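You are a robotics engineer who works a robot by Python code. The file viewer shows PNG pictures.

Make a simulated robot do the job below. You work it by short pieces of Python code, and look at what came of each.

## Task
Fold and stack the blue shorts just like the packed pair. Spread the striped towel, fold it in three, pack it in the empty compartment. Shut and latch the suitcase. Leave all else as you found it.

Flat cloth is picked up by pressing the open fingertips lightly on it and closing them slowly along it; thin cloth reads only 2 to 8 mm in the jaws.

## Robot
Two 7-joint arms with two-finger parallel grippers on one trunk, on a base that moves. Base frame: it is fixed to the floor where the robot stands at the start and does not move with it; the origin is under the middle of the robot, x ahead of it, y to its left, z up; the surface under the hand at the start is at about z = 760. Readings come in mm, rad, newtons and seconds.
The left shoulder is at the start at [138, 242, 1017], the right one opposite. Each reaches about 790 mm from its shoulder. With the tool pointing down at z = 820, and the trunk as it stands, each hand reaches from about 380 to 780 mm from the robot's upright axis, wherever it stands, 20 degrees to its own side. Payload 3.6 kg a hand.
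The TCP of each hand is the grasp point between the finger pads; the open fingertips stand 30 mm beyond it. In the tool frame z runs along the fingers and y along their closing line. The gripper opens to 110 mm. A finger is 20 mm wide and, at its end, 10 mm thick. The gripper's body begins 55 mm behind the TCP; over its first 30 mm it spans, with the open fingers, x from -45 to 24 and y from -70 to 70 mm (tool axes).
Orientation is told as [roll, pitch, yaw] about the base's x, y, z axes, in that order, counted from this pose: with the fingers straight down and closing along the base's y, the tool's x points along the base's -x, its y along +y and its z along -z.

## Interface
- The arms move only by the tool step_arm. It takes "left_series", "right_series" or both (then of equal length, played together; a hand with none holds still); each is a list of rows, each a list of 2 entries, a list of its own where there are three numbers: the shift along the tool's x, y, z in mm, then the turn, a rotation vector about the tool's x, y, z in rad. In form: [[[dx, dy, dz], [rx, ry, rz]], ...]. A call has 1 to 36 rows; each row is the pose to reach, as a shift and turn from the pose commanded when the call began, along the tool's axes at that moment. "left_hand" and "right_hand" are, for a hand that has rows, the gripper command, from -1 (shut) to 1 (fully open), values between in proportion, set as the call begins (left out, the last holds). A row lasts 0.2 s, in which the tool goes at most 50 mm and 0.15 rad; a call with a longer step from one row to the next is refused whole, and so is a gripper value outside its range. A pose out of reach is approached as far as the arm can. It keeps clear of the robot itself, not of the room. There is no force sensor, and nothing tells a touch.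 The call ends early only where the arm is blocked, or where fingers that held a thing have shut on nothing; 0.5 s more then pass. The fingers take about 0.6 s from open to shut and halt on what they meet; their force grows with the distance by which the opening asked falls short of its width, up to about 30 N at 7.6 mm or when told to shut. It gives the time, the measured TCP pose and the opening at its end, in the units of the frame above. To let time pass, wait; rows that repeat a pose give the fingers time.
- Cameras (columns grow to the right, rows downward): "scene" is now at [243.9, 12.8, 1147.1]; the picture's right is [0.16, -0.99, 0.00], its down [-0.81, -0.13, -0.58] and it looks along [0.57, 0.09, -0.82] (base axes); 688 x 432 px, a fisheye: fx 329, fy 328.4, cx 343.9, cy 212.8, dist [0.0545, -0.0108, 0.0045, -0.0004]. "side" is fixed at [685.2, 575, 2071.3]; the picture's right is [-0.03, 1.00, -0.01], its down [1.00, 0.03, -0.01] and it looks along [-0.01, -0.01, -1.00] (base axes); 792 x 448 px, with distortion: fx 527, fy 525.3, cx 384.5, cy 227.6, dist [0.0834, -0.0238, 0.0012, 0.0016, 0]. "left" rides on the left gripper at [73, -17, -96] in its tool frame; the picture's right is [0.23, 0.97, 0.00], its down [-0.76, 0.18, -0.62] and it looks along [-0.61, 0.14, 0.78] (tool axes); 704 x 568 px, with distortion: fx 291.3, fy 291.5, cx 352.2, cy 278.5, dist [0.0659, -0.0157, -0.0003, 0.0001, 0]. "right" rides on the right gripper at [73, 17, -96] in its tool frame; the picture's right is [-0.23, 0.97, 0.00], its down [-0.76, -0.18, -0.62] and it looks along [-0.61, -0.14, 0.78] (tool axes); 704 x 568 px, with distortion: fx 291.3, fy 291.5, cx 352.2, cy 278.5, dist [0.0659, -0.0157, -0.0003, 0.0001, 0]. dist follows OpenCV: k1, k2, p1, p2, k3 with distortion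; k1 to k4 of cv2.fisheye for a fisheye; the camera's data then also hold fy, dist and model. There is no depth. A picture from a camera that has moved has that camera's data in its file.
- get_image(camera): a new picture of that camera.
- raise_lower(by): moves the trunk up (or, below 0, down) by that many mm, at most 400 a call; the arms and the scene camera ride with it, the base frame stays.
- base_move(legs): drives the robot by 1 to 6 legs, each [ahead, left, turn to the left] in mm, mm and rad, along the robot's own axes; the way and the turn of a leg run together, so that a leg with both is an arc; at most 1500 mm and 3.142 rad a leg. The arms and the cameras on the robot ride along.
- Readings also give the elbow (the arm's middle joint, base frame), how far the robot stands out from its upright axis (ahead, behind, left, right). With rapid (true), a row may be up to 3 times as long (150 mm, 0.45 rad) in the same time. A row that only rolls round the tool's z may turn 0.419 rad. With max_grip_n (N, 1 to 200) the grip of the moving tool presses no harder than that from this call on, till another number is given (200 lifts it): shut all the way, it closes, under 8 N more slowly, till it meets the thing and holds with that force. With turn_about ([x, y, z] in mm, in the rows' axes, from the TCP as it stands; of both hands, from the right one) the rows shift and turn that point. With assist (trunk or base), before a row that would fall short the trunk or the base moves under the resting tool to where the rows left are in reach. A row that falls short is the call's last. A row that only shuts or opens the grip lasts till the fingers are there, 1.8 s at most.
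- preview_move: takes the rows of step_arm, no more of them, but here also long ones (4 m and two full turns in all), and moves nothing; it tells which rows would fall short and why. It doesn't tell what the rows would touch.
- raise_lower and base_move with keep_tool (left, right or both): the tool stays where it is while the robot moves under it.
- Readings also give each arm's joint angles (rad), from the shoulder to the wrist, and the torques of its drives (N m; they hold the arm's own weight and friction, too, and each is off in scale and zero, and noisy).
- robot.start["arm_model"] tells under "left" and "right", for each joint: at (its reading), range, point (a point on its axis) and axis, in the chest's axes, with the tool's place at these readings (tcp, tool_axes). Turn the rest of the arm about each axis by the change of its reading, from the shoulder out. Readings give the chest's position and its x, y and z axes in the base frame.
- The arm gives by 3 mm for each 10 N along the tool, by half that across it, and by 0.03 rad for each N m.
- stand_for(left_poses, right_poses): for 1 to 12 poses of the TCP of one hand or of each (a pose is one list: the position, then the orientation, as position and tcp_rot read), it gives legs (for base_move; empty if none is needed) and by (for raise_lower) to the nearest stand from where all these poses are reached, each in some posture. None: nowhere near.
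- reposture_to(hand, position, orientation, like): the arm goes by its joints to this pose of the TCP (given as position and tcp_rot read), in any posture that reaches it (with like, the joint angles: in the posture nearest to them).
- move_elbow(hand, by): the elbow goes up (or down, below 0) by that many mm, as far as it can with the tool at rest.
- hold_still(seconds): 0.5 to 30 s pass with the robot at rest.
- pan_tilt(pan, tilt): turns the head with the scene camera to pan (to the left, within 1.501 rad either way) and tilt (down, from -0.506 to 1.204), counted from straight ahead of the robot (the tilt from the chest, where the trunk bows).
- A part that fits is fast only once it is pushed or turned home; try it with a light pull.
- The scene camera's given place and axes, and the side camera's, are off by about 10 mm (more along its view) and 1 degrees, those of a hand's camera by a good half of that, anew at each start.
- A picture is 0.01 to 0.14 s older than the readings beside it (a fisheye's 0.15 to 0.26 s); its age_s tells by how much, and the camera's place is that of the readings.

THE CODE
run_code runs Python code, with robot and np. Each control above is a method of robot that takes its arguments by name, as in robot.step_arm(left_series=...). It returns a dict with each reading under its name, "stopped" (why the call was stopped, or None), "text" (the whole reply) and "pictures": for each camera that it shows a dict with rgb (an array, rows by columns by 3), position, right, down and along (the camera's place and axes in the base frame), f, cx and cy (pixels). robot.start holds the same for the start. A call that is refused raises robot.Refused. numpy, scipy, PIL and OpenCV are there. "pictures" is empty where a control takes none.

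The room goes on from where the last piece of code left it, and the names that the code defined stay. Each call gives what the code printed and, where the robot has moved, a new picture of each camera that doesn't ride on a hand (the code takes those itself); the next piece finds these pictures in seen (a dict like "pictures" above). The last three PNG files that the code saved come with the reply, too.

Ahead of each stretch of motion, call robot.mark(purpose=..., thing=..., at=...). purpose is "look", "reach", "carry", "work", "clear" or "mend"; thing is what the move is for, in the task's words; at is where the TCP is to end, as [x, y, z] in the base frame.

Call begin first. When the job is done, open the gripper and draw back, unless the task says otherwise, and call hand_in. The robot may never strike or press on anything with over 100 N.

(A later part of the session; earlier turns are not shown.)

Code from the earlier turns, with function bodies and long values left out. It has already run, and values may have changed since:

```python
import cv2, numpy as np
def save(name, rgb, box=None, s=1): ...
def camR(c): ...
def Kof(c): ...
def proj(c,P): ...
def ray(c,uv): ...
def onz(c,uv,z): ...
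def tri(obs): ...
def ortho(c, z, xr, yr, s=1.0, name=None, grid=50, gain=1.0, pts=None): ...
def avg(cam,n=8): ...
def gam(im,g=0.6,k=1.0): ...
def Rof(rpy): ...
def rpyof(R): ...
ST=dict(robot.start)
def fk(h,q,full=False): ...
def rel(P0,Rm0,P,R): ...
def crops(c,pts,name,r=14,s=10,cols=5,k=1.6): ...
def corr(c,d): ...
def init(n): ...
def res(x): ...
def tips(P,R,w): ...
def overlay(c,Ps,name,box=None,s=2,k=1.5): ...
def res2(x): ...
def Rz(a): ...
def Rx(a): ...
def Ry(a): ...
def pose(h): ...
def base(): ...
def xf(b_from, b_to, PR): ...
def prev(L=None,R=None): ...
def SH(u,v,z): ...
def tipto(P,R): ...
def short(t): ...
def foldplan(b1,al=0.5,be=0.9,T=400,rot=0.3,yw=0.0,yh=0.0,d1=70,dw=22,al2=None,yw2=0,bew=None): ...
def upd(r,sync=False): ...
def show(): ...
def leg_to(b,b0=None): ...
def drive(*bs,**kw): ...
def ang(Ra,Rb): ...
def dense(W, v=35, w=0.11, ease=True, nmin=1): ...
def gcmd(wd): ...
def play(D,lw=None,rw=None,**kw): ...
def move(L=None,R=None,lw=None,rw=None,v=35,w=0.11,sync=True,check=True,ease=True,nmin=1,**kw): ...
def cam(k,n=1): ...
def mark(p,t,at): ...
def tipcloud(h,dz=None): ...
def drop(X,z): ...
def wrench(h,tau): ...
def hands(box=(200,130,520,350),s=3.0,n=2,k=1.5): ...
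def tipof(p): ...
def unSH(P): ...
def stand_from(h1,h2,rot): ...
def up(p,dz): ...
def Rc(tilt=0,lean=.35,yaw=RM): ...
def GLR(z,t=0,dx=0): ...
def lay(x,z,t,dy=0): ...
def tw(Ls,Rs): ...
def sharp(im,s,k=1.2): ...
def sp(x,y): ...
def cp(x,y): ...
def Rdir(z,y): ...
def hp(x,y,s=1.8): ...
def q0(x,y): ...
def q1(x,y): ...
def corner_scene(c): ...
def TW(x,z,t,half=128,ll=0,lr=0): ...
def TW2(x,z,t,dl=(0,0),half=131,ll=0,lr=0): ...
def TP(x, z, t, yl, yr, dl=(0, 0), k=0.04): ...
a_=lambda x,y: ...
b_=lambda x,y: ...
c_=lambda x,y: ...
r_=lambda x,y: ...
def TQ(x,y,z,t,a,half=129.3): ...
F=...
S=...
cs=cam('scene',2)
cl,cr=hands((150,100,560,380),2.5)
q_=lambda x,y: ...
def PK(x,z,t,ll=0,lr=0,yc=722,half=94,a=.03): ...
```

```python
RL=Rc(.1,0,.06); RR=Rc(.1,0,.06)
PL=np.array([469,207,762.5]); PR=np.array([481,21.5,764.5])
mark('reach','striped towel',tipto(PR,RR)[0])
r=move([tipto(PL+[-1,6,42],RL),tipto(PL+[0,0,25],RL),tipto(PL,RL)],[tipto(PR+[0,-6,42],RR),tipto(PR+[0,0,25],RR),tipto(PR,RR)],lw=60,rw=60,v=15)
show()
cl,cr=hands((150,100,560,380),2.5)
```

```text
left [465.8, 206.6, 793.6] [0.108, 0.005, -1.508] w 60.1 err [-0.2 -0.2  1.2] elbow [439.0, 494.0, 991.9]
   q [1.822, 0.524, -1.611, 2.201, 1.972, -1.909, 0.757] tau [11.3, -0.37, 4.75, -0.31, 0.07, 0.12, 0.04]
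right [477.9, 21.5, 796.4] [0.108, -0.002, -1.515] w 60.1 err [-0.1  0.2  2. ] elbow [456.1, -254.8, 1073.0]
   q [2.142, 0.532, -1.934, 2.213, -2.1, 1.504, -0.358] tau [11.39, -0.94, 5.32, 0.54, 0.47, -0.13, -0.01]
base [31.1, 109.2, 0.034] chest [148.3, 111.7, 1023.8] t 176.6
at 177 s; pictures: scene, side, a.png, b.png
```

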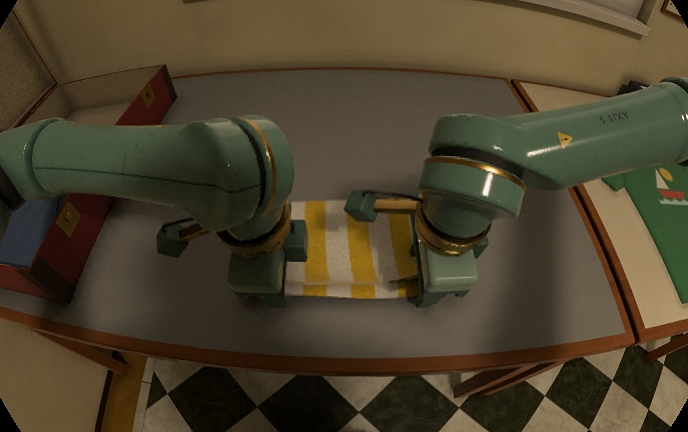

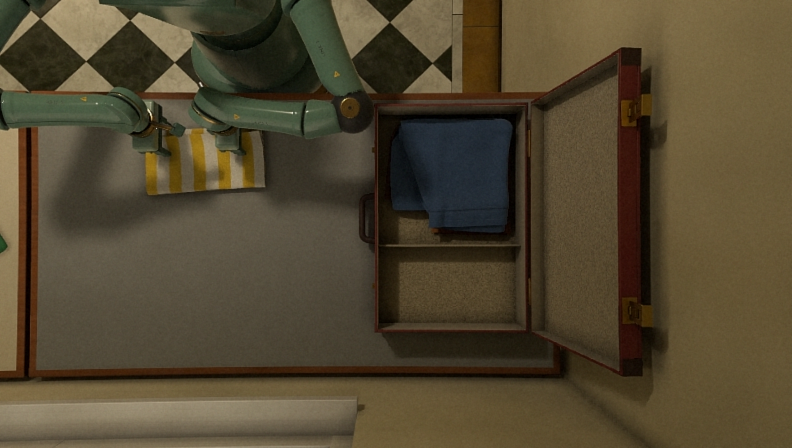

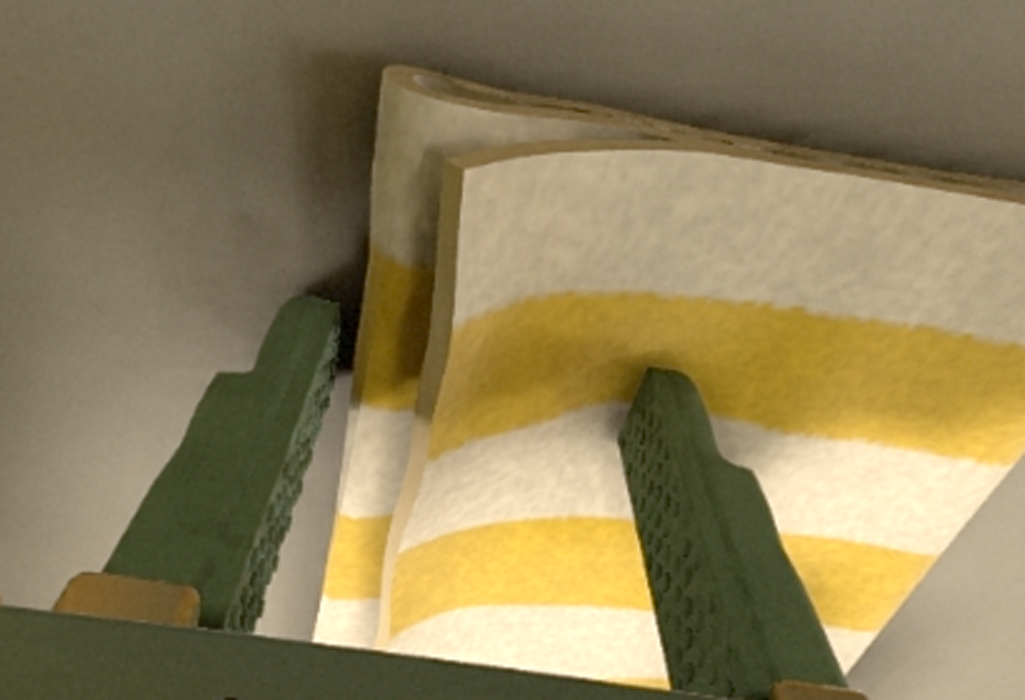

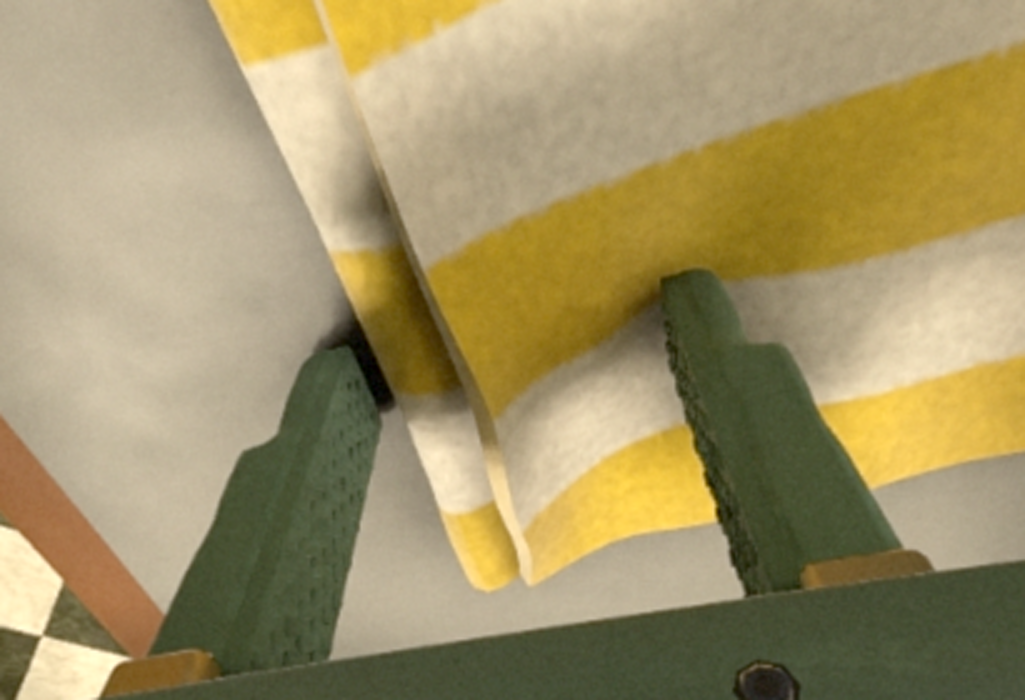

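```python
mark('work','striped towel',tipto(PR,RR)[0])
L=[tipto(PL+[d,0,z],RL) for d,z in((2,0),(6,0),(10,0.5),(11,1),(11,1))]; R=[tipto(PR+[d,0,z],RR) for d,z in((2,0),(6,0),(10,0.5),(11,1),(11,1))]
r=play({'left':L,'right':R},lw=0,rw=0,max_grip_n=30); show()
cl,cr=hands((150,80,560,360),2.5)
```

```text
left [475.6, 206.2, 796.9] [0.103, -0.003, -1.517] w 10.4 err [-1.4 -0.6  3.5] elbow [437.9, 495.0, 987.9]
   q [1.801, 0.527, -1.576, 2.164, 1.983, -1.922, 0.712] tau [9.26, 1.97, 3.02, 0.03, 0.05, -0.48, -0.04]
right [487.5, 21.1, 798.3] [0.106, 0.002, -1.512] w 10.1 err [-1.5 -0.2  2.9] elbow [454.9, -255.9, 1074.1]
   q [2.143, 0.534, -1.932, 2.176, -2.08, 1.497, -0.401] tau [11.21, 0.95, 4.69, -1.69, -0.29, 0.08, 0.03]
base [31.2, 109.1, 0.034] chest [147.6, 111.5, 1024.2] t 178.5
at 178 s; pictures: scene, side, a.png, b.png
```

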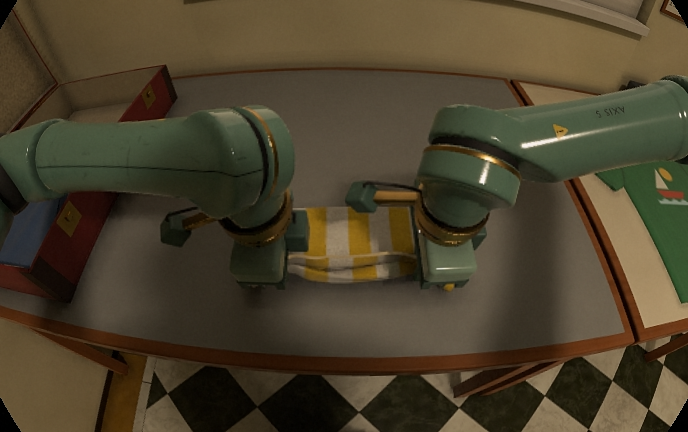

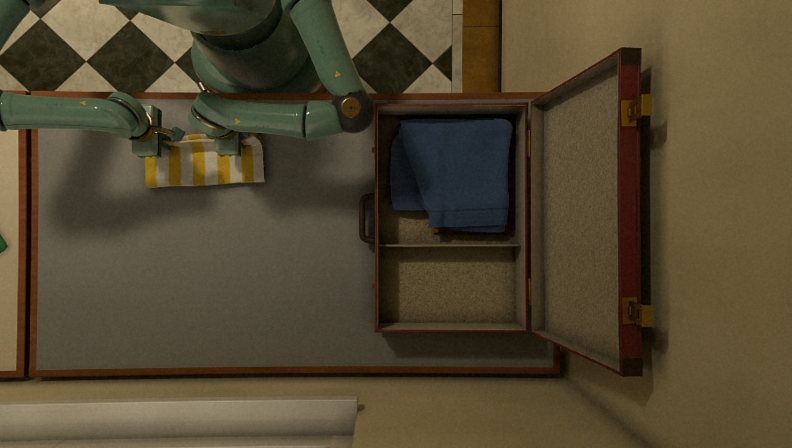

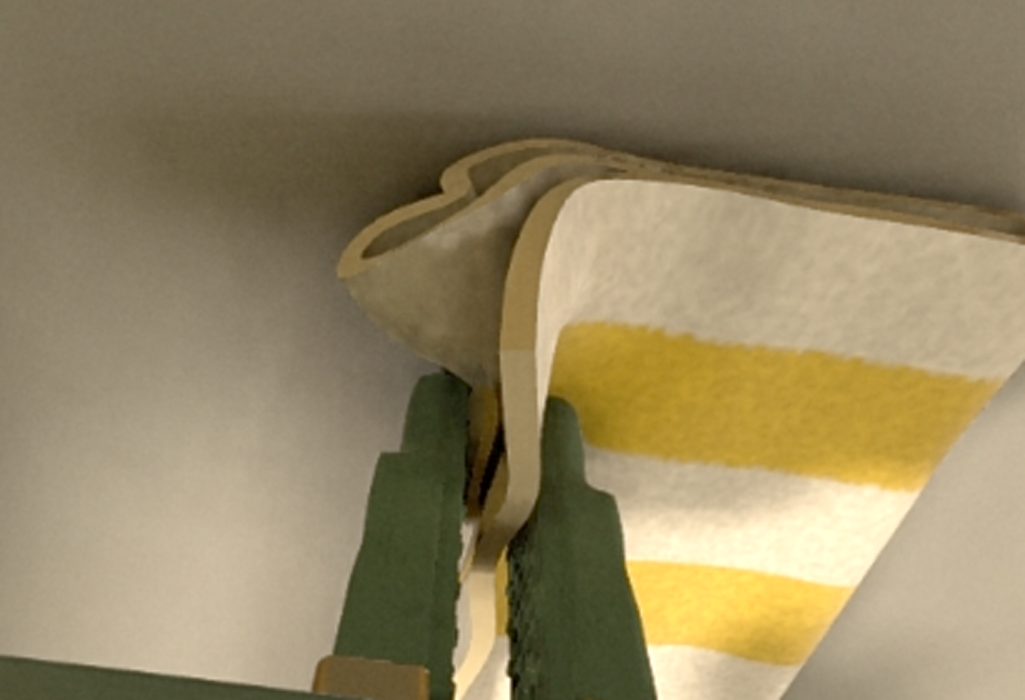

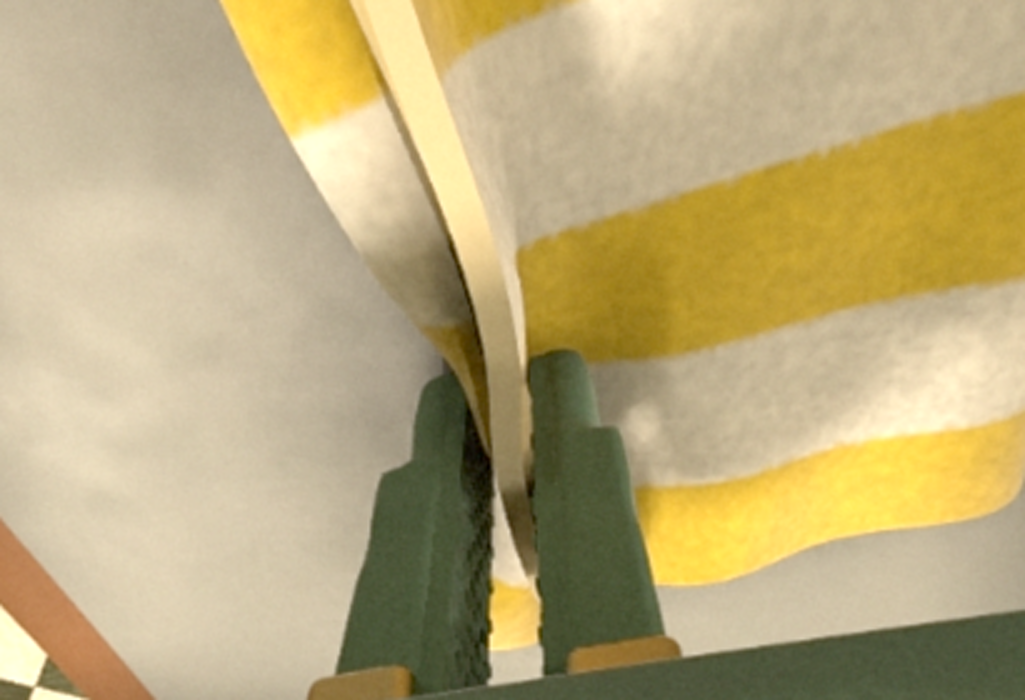

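```python
BS=(110,360,.35); HF=92.8
H=PK(872,990,1.05,.1,.15,half=HF); Hc=[xf(BS,base(),p) for p in H]
cc=(tipof(Hc[0])+tipof(Hc[1]))/2; print(cc)
def TQ2(x,y,z,t,a,ll=0,lr=0,half=HF):
    d=np.array([-np.sin(a),np.cos(a),0])*half; c=np.array([x,y,z],float)
    return tipto(c+d,Rc(t,ll,a)),tipto(c-d,Rc(t,lr,a))
F=[TQ2(498,115,805,.1,.06),TQ2(548,120,875,.15,.04),TQ2(640,142,935,.4,-.05,.03,.04),TQ2(760,180,975,.75,-.18,.07,.1),tuple(Hc)]
mark('carry','striped towel',PK(779,782,.3,.1,.15)[1][0])
r=move([w[0] for w in F],[w[1] for w in F],v=34,w=.1)
show()
for h in('left','right'):
    e=ST[h+'_elbow'] if h+'_elbow' in ST else None
    print(h,e)
cl,cr=hands((100,60,640,400),1.9)
```

```text
[868.53679692 218.11081331 990.        ]
left [870.6, 313.5, 999.9] [1.047, 0.058, -1.765] w 9.4 err [ 1.6  1.9 -5. ] elbow [456.0, 453.0, 1006.0]
   q [1.813, 0.372, -1.056, 1.011, 1.134, -1.103, -0.915] tau [19.22, 1.16, 5.67, 2.6, -0.53, 0.67, -0.06]
right [819.4, 133.2, 998.7] [1.046, 0.066, -1.726] w 9.6 err [ 3.   1.2 -6.1] elbow [467.9, -67.9, 1109.9]
   q [2.239, -0.079, -1.941, 0.934, -2.456, 1.283, -0.45] tau [20.36, 3.14, 5.29, -5.1, -1.2, -0.36, 0.06]
base [31.1, 109.2, 0.034] chest [148.8, 112.0, 1024.8] t 182.1
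left [456.0, 453.0, 1006.0]
right [467.9, -67.9, 1109.9]
at 183 s; pictures: scene, side, a.png, b.png
```

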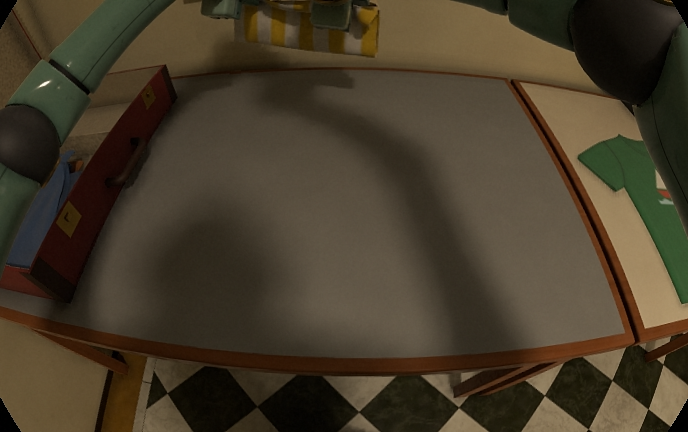

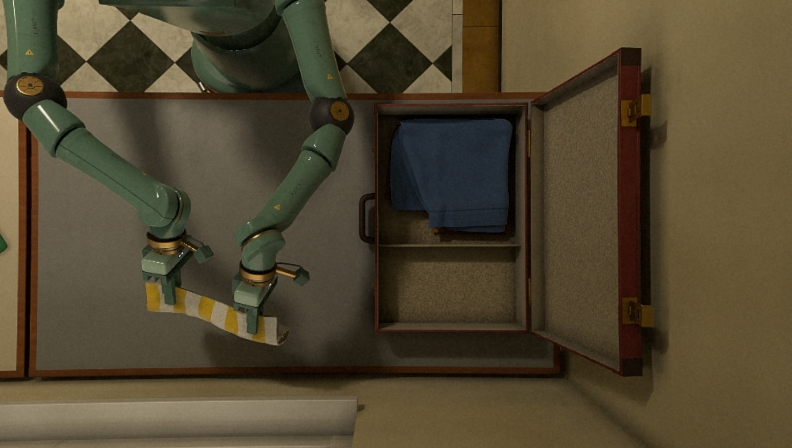

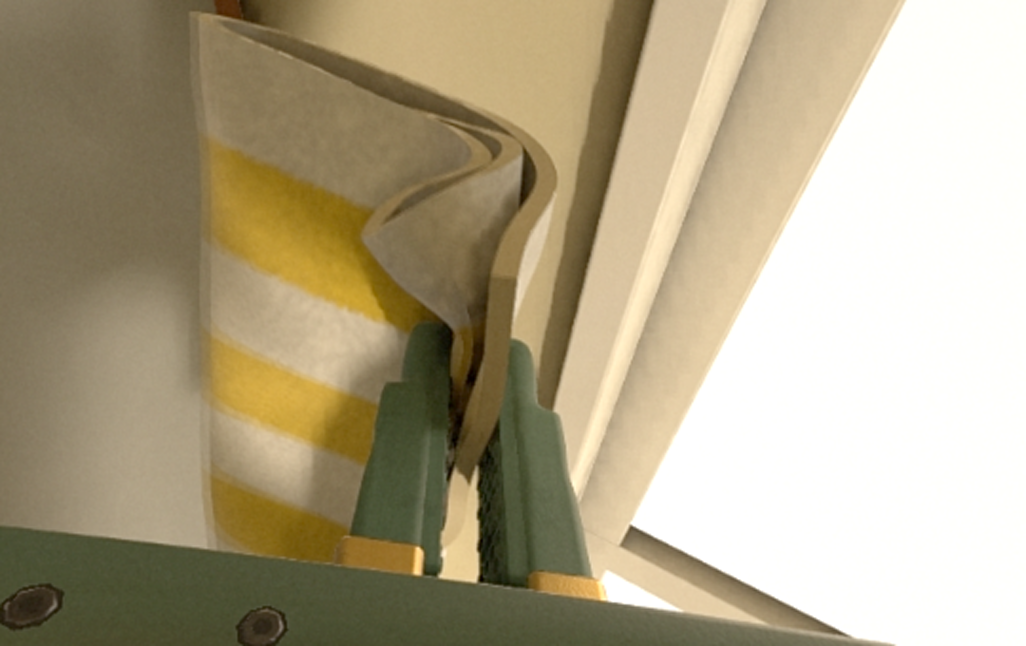

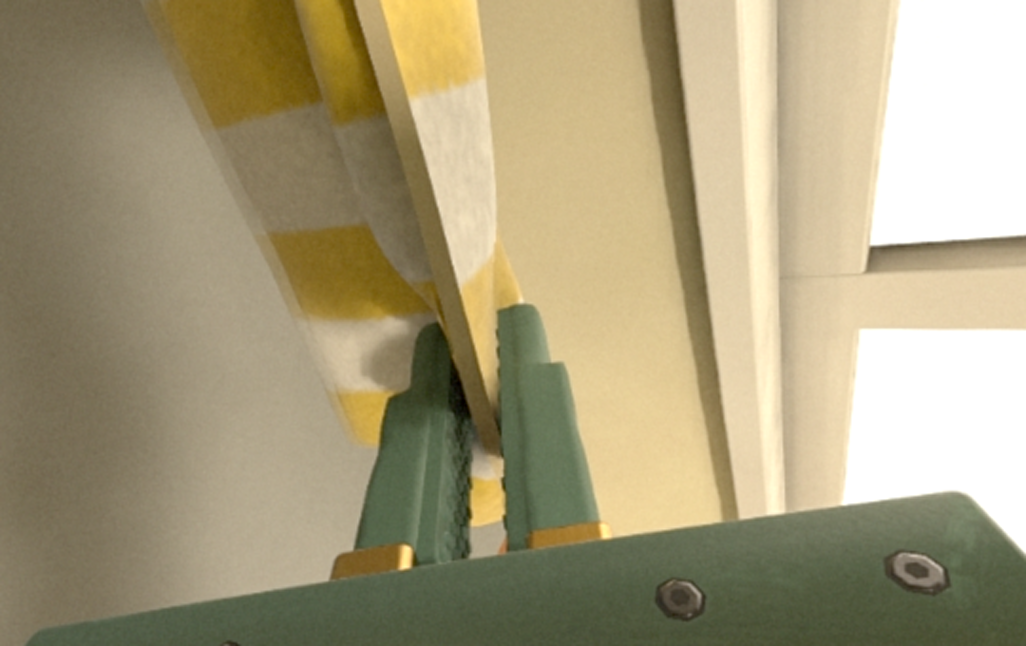

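```python
cs=cam('scene',1); sd=cam('side',1)
save('a.png',gam(cs['f32'],.7,1.6),(190,0,420,80),5); save('b.png',gam(sd['f32'],.7,1.6),(130,260,310,360),6)
print(tri([(cl,(100+197/1.9,60+13/1.9)),(cs,(248,42))]))
print(tri([(cr,(100+355/1.9,60+442/1.9)),(cs,(377,56))]))
print(tipof(pose('left')),tipof(pose('right')))
b0=base()
for s in np.linspace(0,1,5):
    b=tuple(np.array(b0)+(np.array(BS)-b0)*s)
    P,R=xf(b0,b,pose('left')); print(np.round(xf(b0,b,(ST['left_elbow'],np.eye(3)))[0]),np.round(P+R@[73,-17,-96]),np.round(tipof((P,R))))
```

```text
(array([932.236132  , 352.10141136, 875.4166682 ]), [6.7, 6.7])
(array([841.23063486,  78.85744833, 893.67076777]), [6.2, 6.2])
[896.25731931 309.3401272  984.92009932] [845.20395087 130.16605591 983.70162333]
[ 456.  453. 1006.] [ 794.  401. 1037.] [896. 309. 985.]
[ 447.  548. 1006.] [ 789.  523. 1037.] [897. 440. 985.]
[ 436.  641. 1006.] [ 778.  643. 1037.] [893. 568. 985.]
[ 423.  731. 1006.] [ 764.  760. 1037.] [884. 695. 985.]
[ 407.  819. 1006.] [ 745.  874. 1037.] [870. 819. 985.]
at 184 s; pictures: a.png, b.png
```

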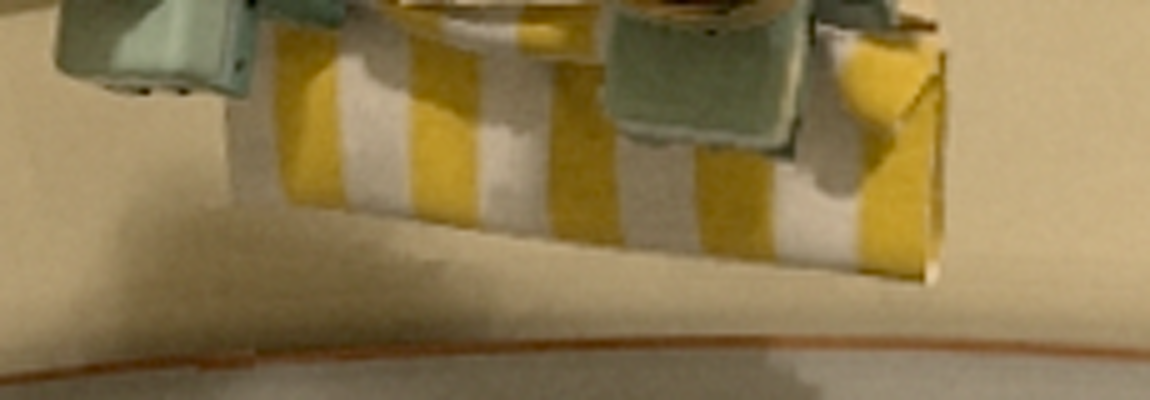

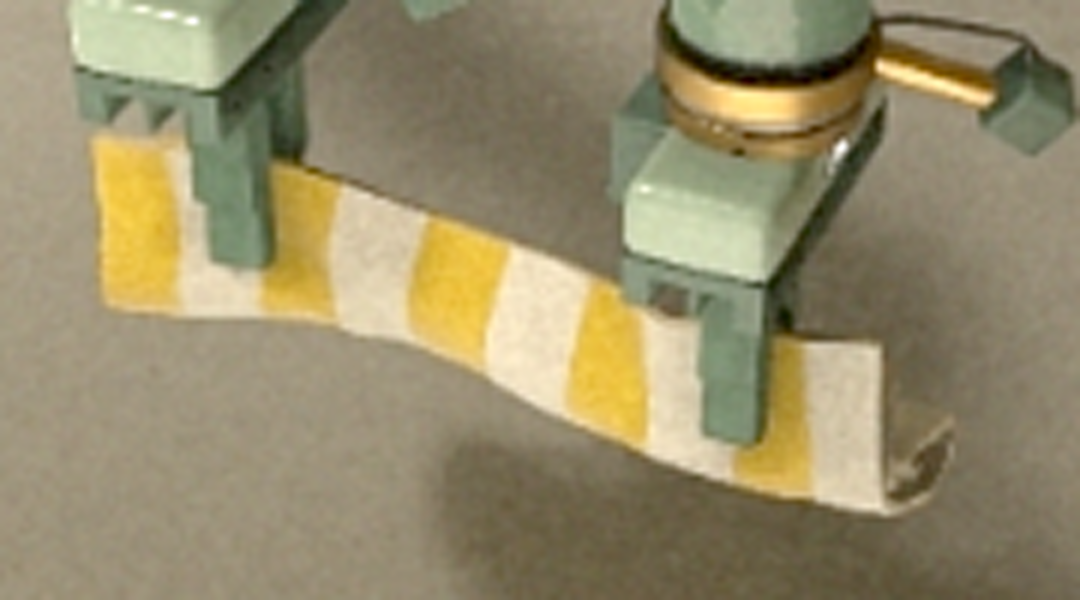

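```python
r=drive(BS); show()
cs=cam('scene',2); sd=cam('side',2)
cl,cr=hands((0,0,704,420),1.5)
save('c.png',gam(sd['f32'],.7,1.6),(340,60,670,380),3.2)
```

```text
legs [[125.83, 232.1, 0.32]] took 6.0
left [844.4, 812.3, 999.9] [1.051, 0.061, -1.45] w 9.4 err [0. 0. 0.] elbow [407.0, 816.0, 1004.9]
   q [1.812, 0.374, -1.058, 1.014, 1.131, -1.1, -0.916] tau [19.36, 0.71, 6.28, 2.13, -0.16, 0.65, 0.1]
right [852.6, 625.1, 998.0] [1.052, 0.067, -1.412] w 9.6 err [0. 0. 0.] elbow [581.0, 323.9, 1108.9]
   q [2.238, -0.08, -1.946, 0.937, -2.466, 1.285, -0.44] tau [19.58, 2.24, 5.51, -4.94, -1.09, -0.28, -0.12]
base [112.9, 355.7, 0.356] chest [221.4, 396.3, 1024.6] t 188.1
at 189 s; pictures: scene, side, a.png, b.png, c.png
```

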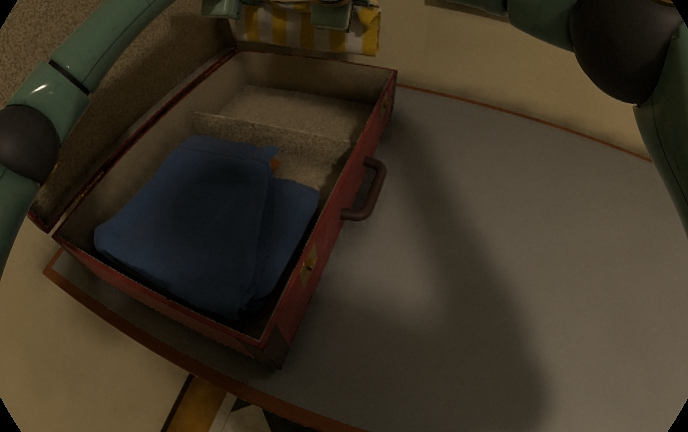

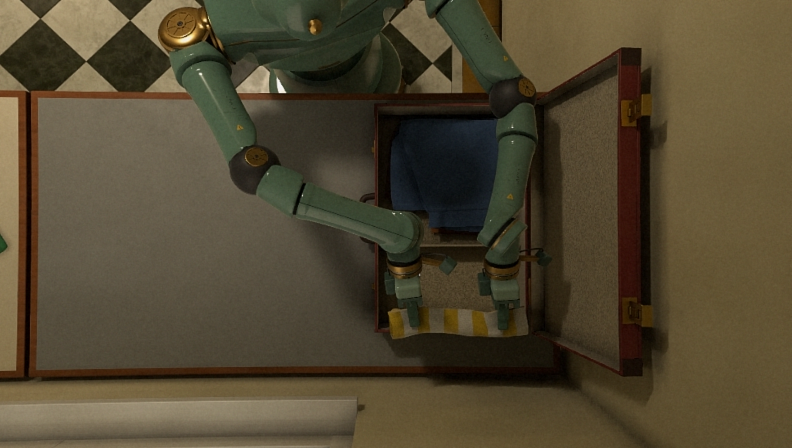

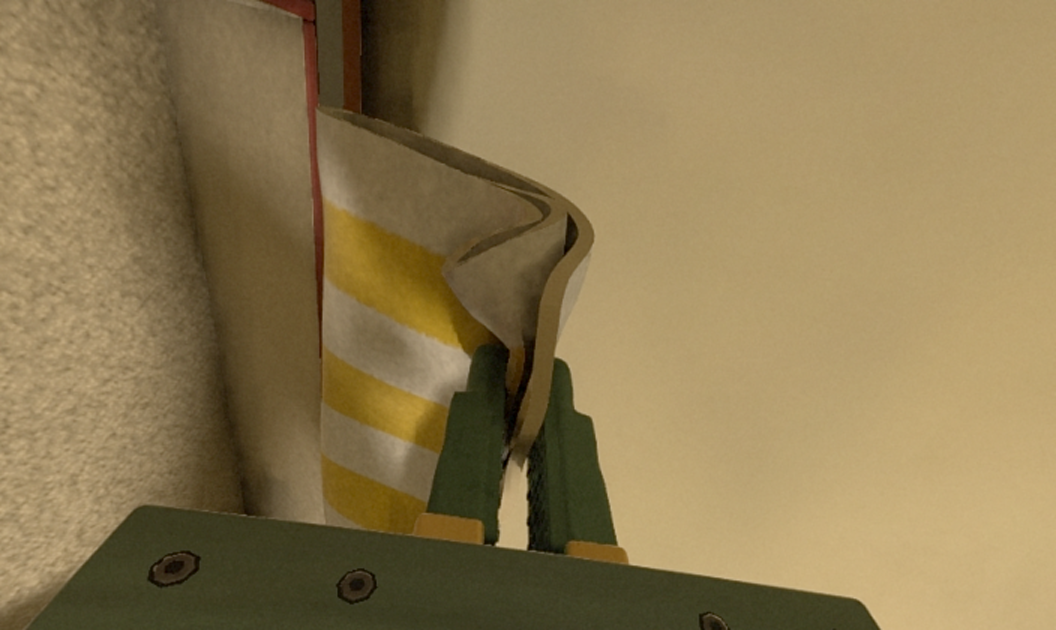

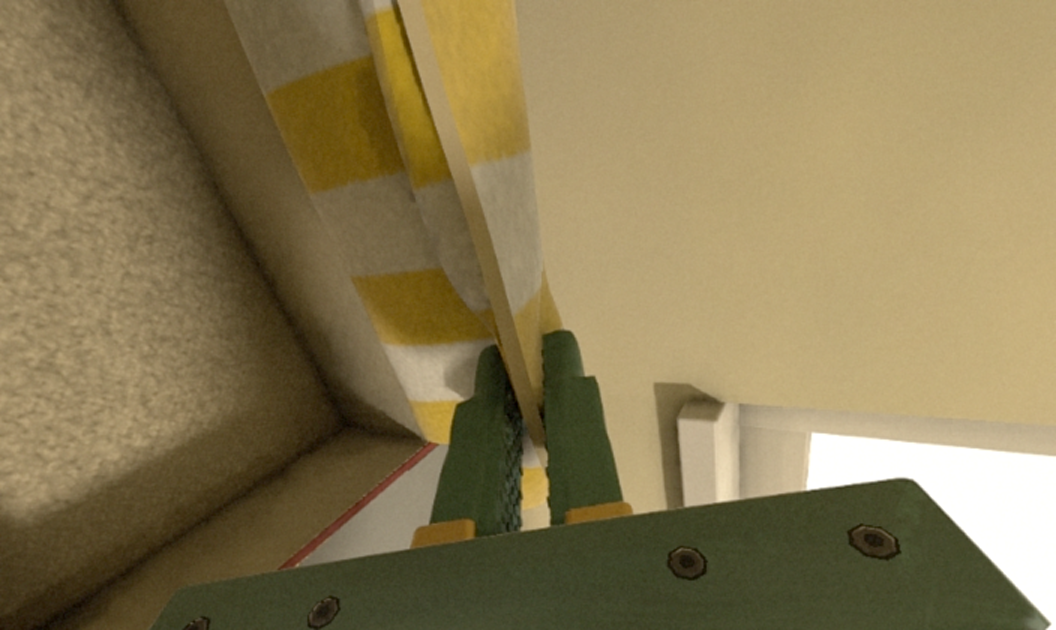

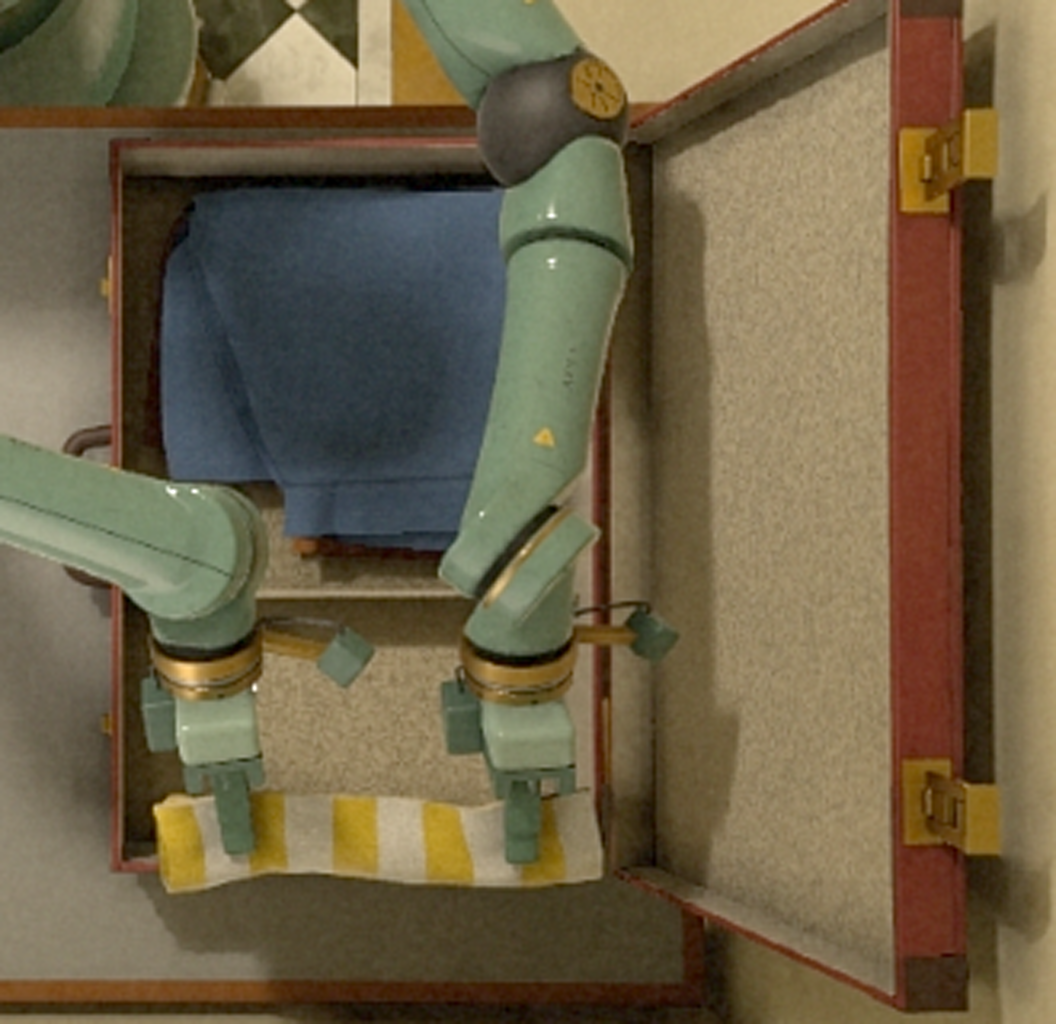

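```python
f=lambda x,y:(x/1.5-.5,y/1.5-.5)
print('floor R corner',onz(cr,f(340,425),766),'far edge',onz(cr,f(150,50),766),'side',onz(cr,f(100,575),766))
print('floor L far edge',onz(cl,f(162,30),766),onz(cl,f(243,510),766))
print('rim L inner corner',onz(cl,f(303,18),853),'rim R inner',onz(cr,f(427,444),853))
print(tri([(cr,f(340,425)),(cs,(373,104))]))
save('a.png',gam(cs['f32'],.6,2.0),(180,0,420,160),5)
c_=lambda x,y:(340+x/3.2-.5,60+y/3.2-.5)
print('bottom L',tri([(cl,f(320,110)),(cs,(237,41))]),'bottom R',tri([(cr,f(418,440)),(cs,(377,56))]))
print(tipof(pose('left')),tipof(pose('right')))
```

```text
floor R corner [[919.98748726 553.69855068 766.        ]] far edge [[919.98358686 770.82918791 766.        ]] side [[775.57077265 552.19874503 766.        ]]
floor L far edge [[902.15710227 880.82579999 766.        ]] [[909.18646548 584.08603307 766.        ]]
rim L inner corner [[902.47322569 896.90267404 853.        ]] rim R inner [[922.762753   548.27112507 853.        ]]
(array([895.63880884, 576.80043652, 791.6317648 ]), [13.9, 13.9])
bottom L (array([871.73935888, 872.23466438, 893.17482407]), [2.2, 2.2]) bottom R (array([886.81323404, 581.53378303, 892.28870866]), [3.3, 3.3])
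[870.13840944 816.33938825 985.02661362] [878.16723634 630.20302967 983.15831835]
at 189 s; pictures: a.png
```

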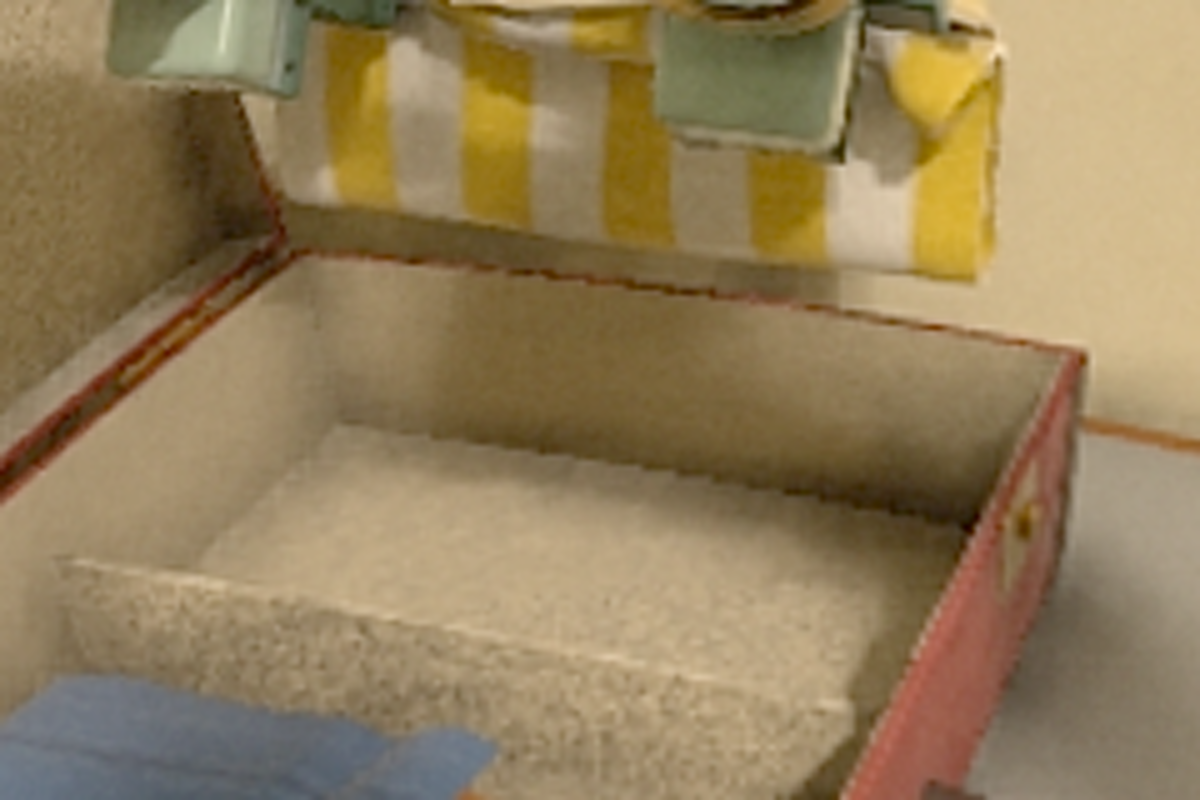

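```python
P2=lambda x,z,t:PK(x,z,t,.1,.15,yc=718,half=HF)
K=[P2(876,910,.95),P2(874,856,.86),P2(858,842,.76),P2(835,829,.64)]
mark('carry','striped towel',P2(785,786,.33)[1][0])
r=move([k[0] for k in K],[k[1] for k in K],v=22,w=.08); show()
cs=cam('scene',2)
cl,cr=hands((0,0,704,420),1.5)
save('c.png',gam(cs['f32'],.6,2.0),(180,0,420,160),5)
```

```text
left [814.6, 808.2, 853.7] [0.64, 0.08, -1.484] w 9.1 err [0.1 0.3 0.8] elbow [414.8, 797.1, 966.9]
   q [1.691, 0.307, -1.086, 0.878, 1.304, -1.344, -0.969] tau [19.64, 0.15, 5.4, 2.16, -0.13, 0.21, 0.0]
right [820.7, 620.7, 852.6] [0.644, 0.12, -1.451] w 9.1 err [ 0.5 -0.2 -0.2] elbow [594.0, 325.0, 1043.8]
   q [2.014, -0.066, -1.874, 0.885, -2.251, 1.279, -0.546] tau [19.7, 0.6, 6.0, -3.33, -0.4, -0.18, 0.01]
base [112.9, 355.7, 0.354] chest [221.3, 396.0, 1024.6] t 191.2
at 191 s; pictures: scene, side, a.png, b.png, c.png
```

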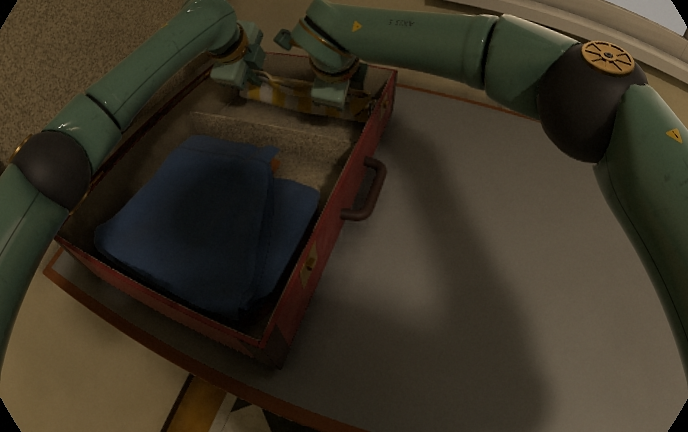

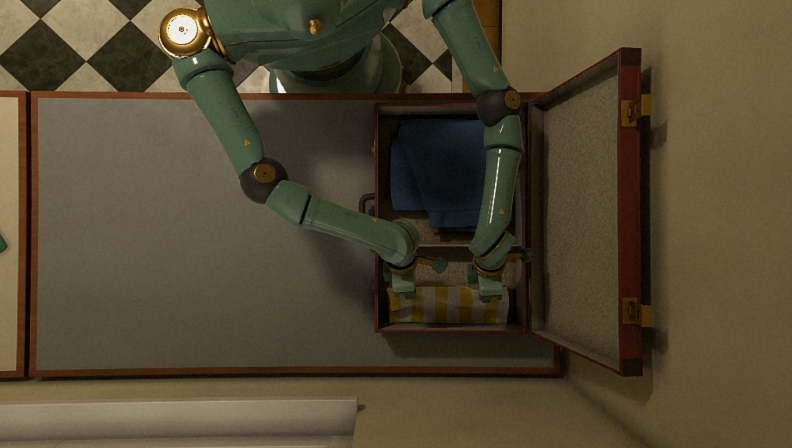

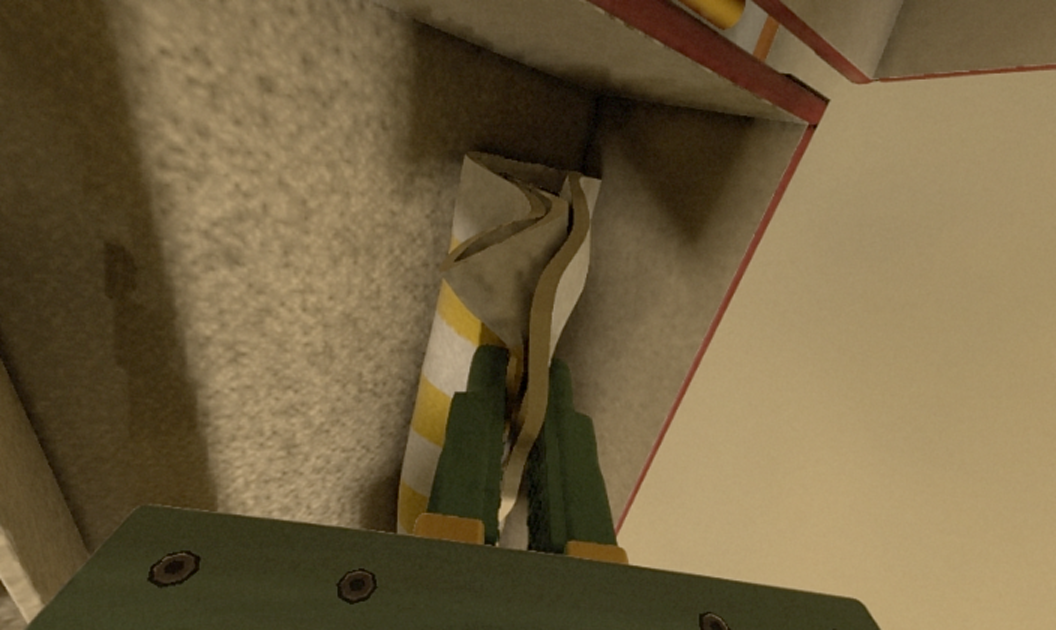

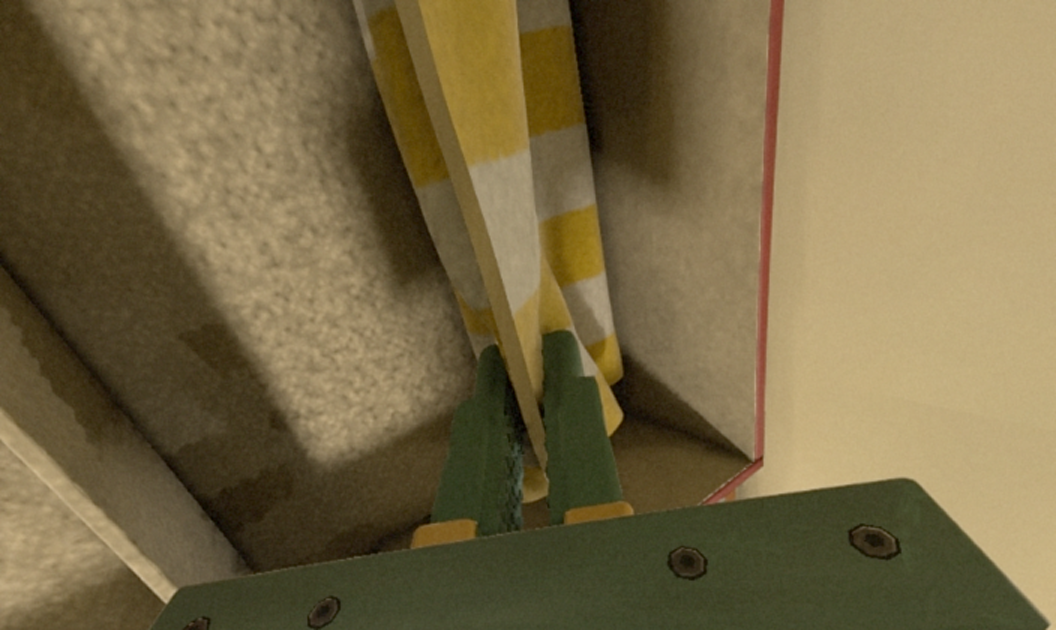

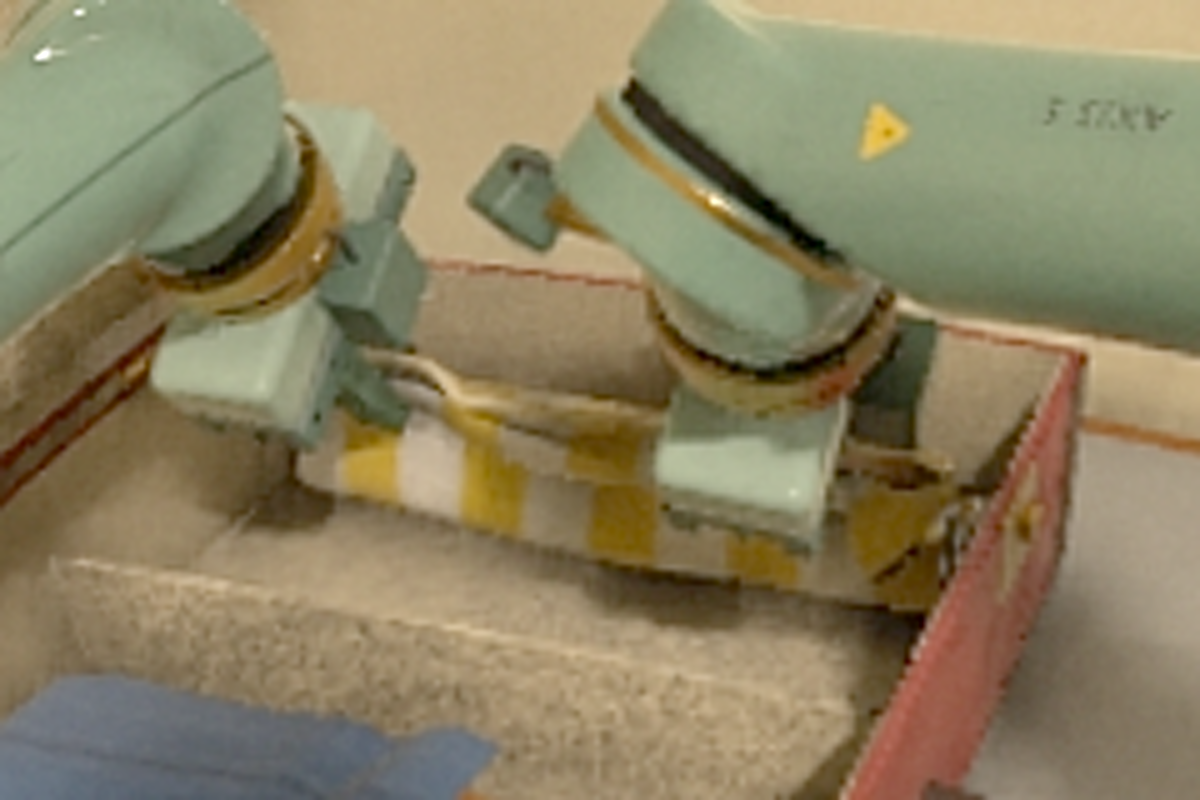

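```python
K=[P2(810,809,.5),P2(790,792,.38),P2(781,784,.32)]
mark('carry','striped towel',K[-1][1][0])
r=move([k[0] for k in K],[k[1] for k in K],v=18,w=.08); show()
cs=cam('scene',2)
cl,cr=hands((0,0,704,420),1.5)
save('c.png',gam(cs['f32'],.6,2.0),(180,0,420,160),5)
```

```text
left [768.7, 806.6, 811.8] [0.325, 0.094, -1.506] w 9.1 err [-0.2  0.  -0.5] elbow [420.1, 787.8, 965.0]
   q [1.686, 0.274, -1.098, 0.805, 1.496, -1.682, -0.908] tau [19.05, 1.68, 4.37, 2.2, -0.2, -0.01, 0.05]
right [774.4, 619.8, 812.1] [0.323, 0.145, -1.496] w 9.1 err [-0.2  0.2 -0.1] elbow [593.9, 328.0, 1025.1]
   q [1.948, -0.072, -1.792, 0.833, -2.042, 1.398, -0.716] tau [19.39, 0.34, 5.73, -1.76, -0.14, -0.16, 0.09]
base [112.9, 355.7, 0.356] chest [221.3, 396.1, 1024.6] t 193.6
at 194 s; pictures: scene, side, a.png, b.png, c.png
```

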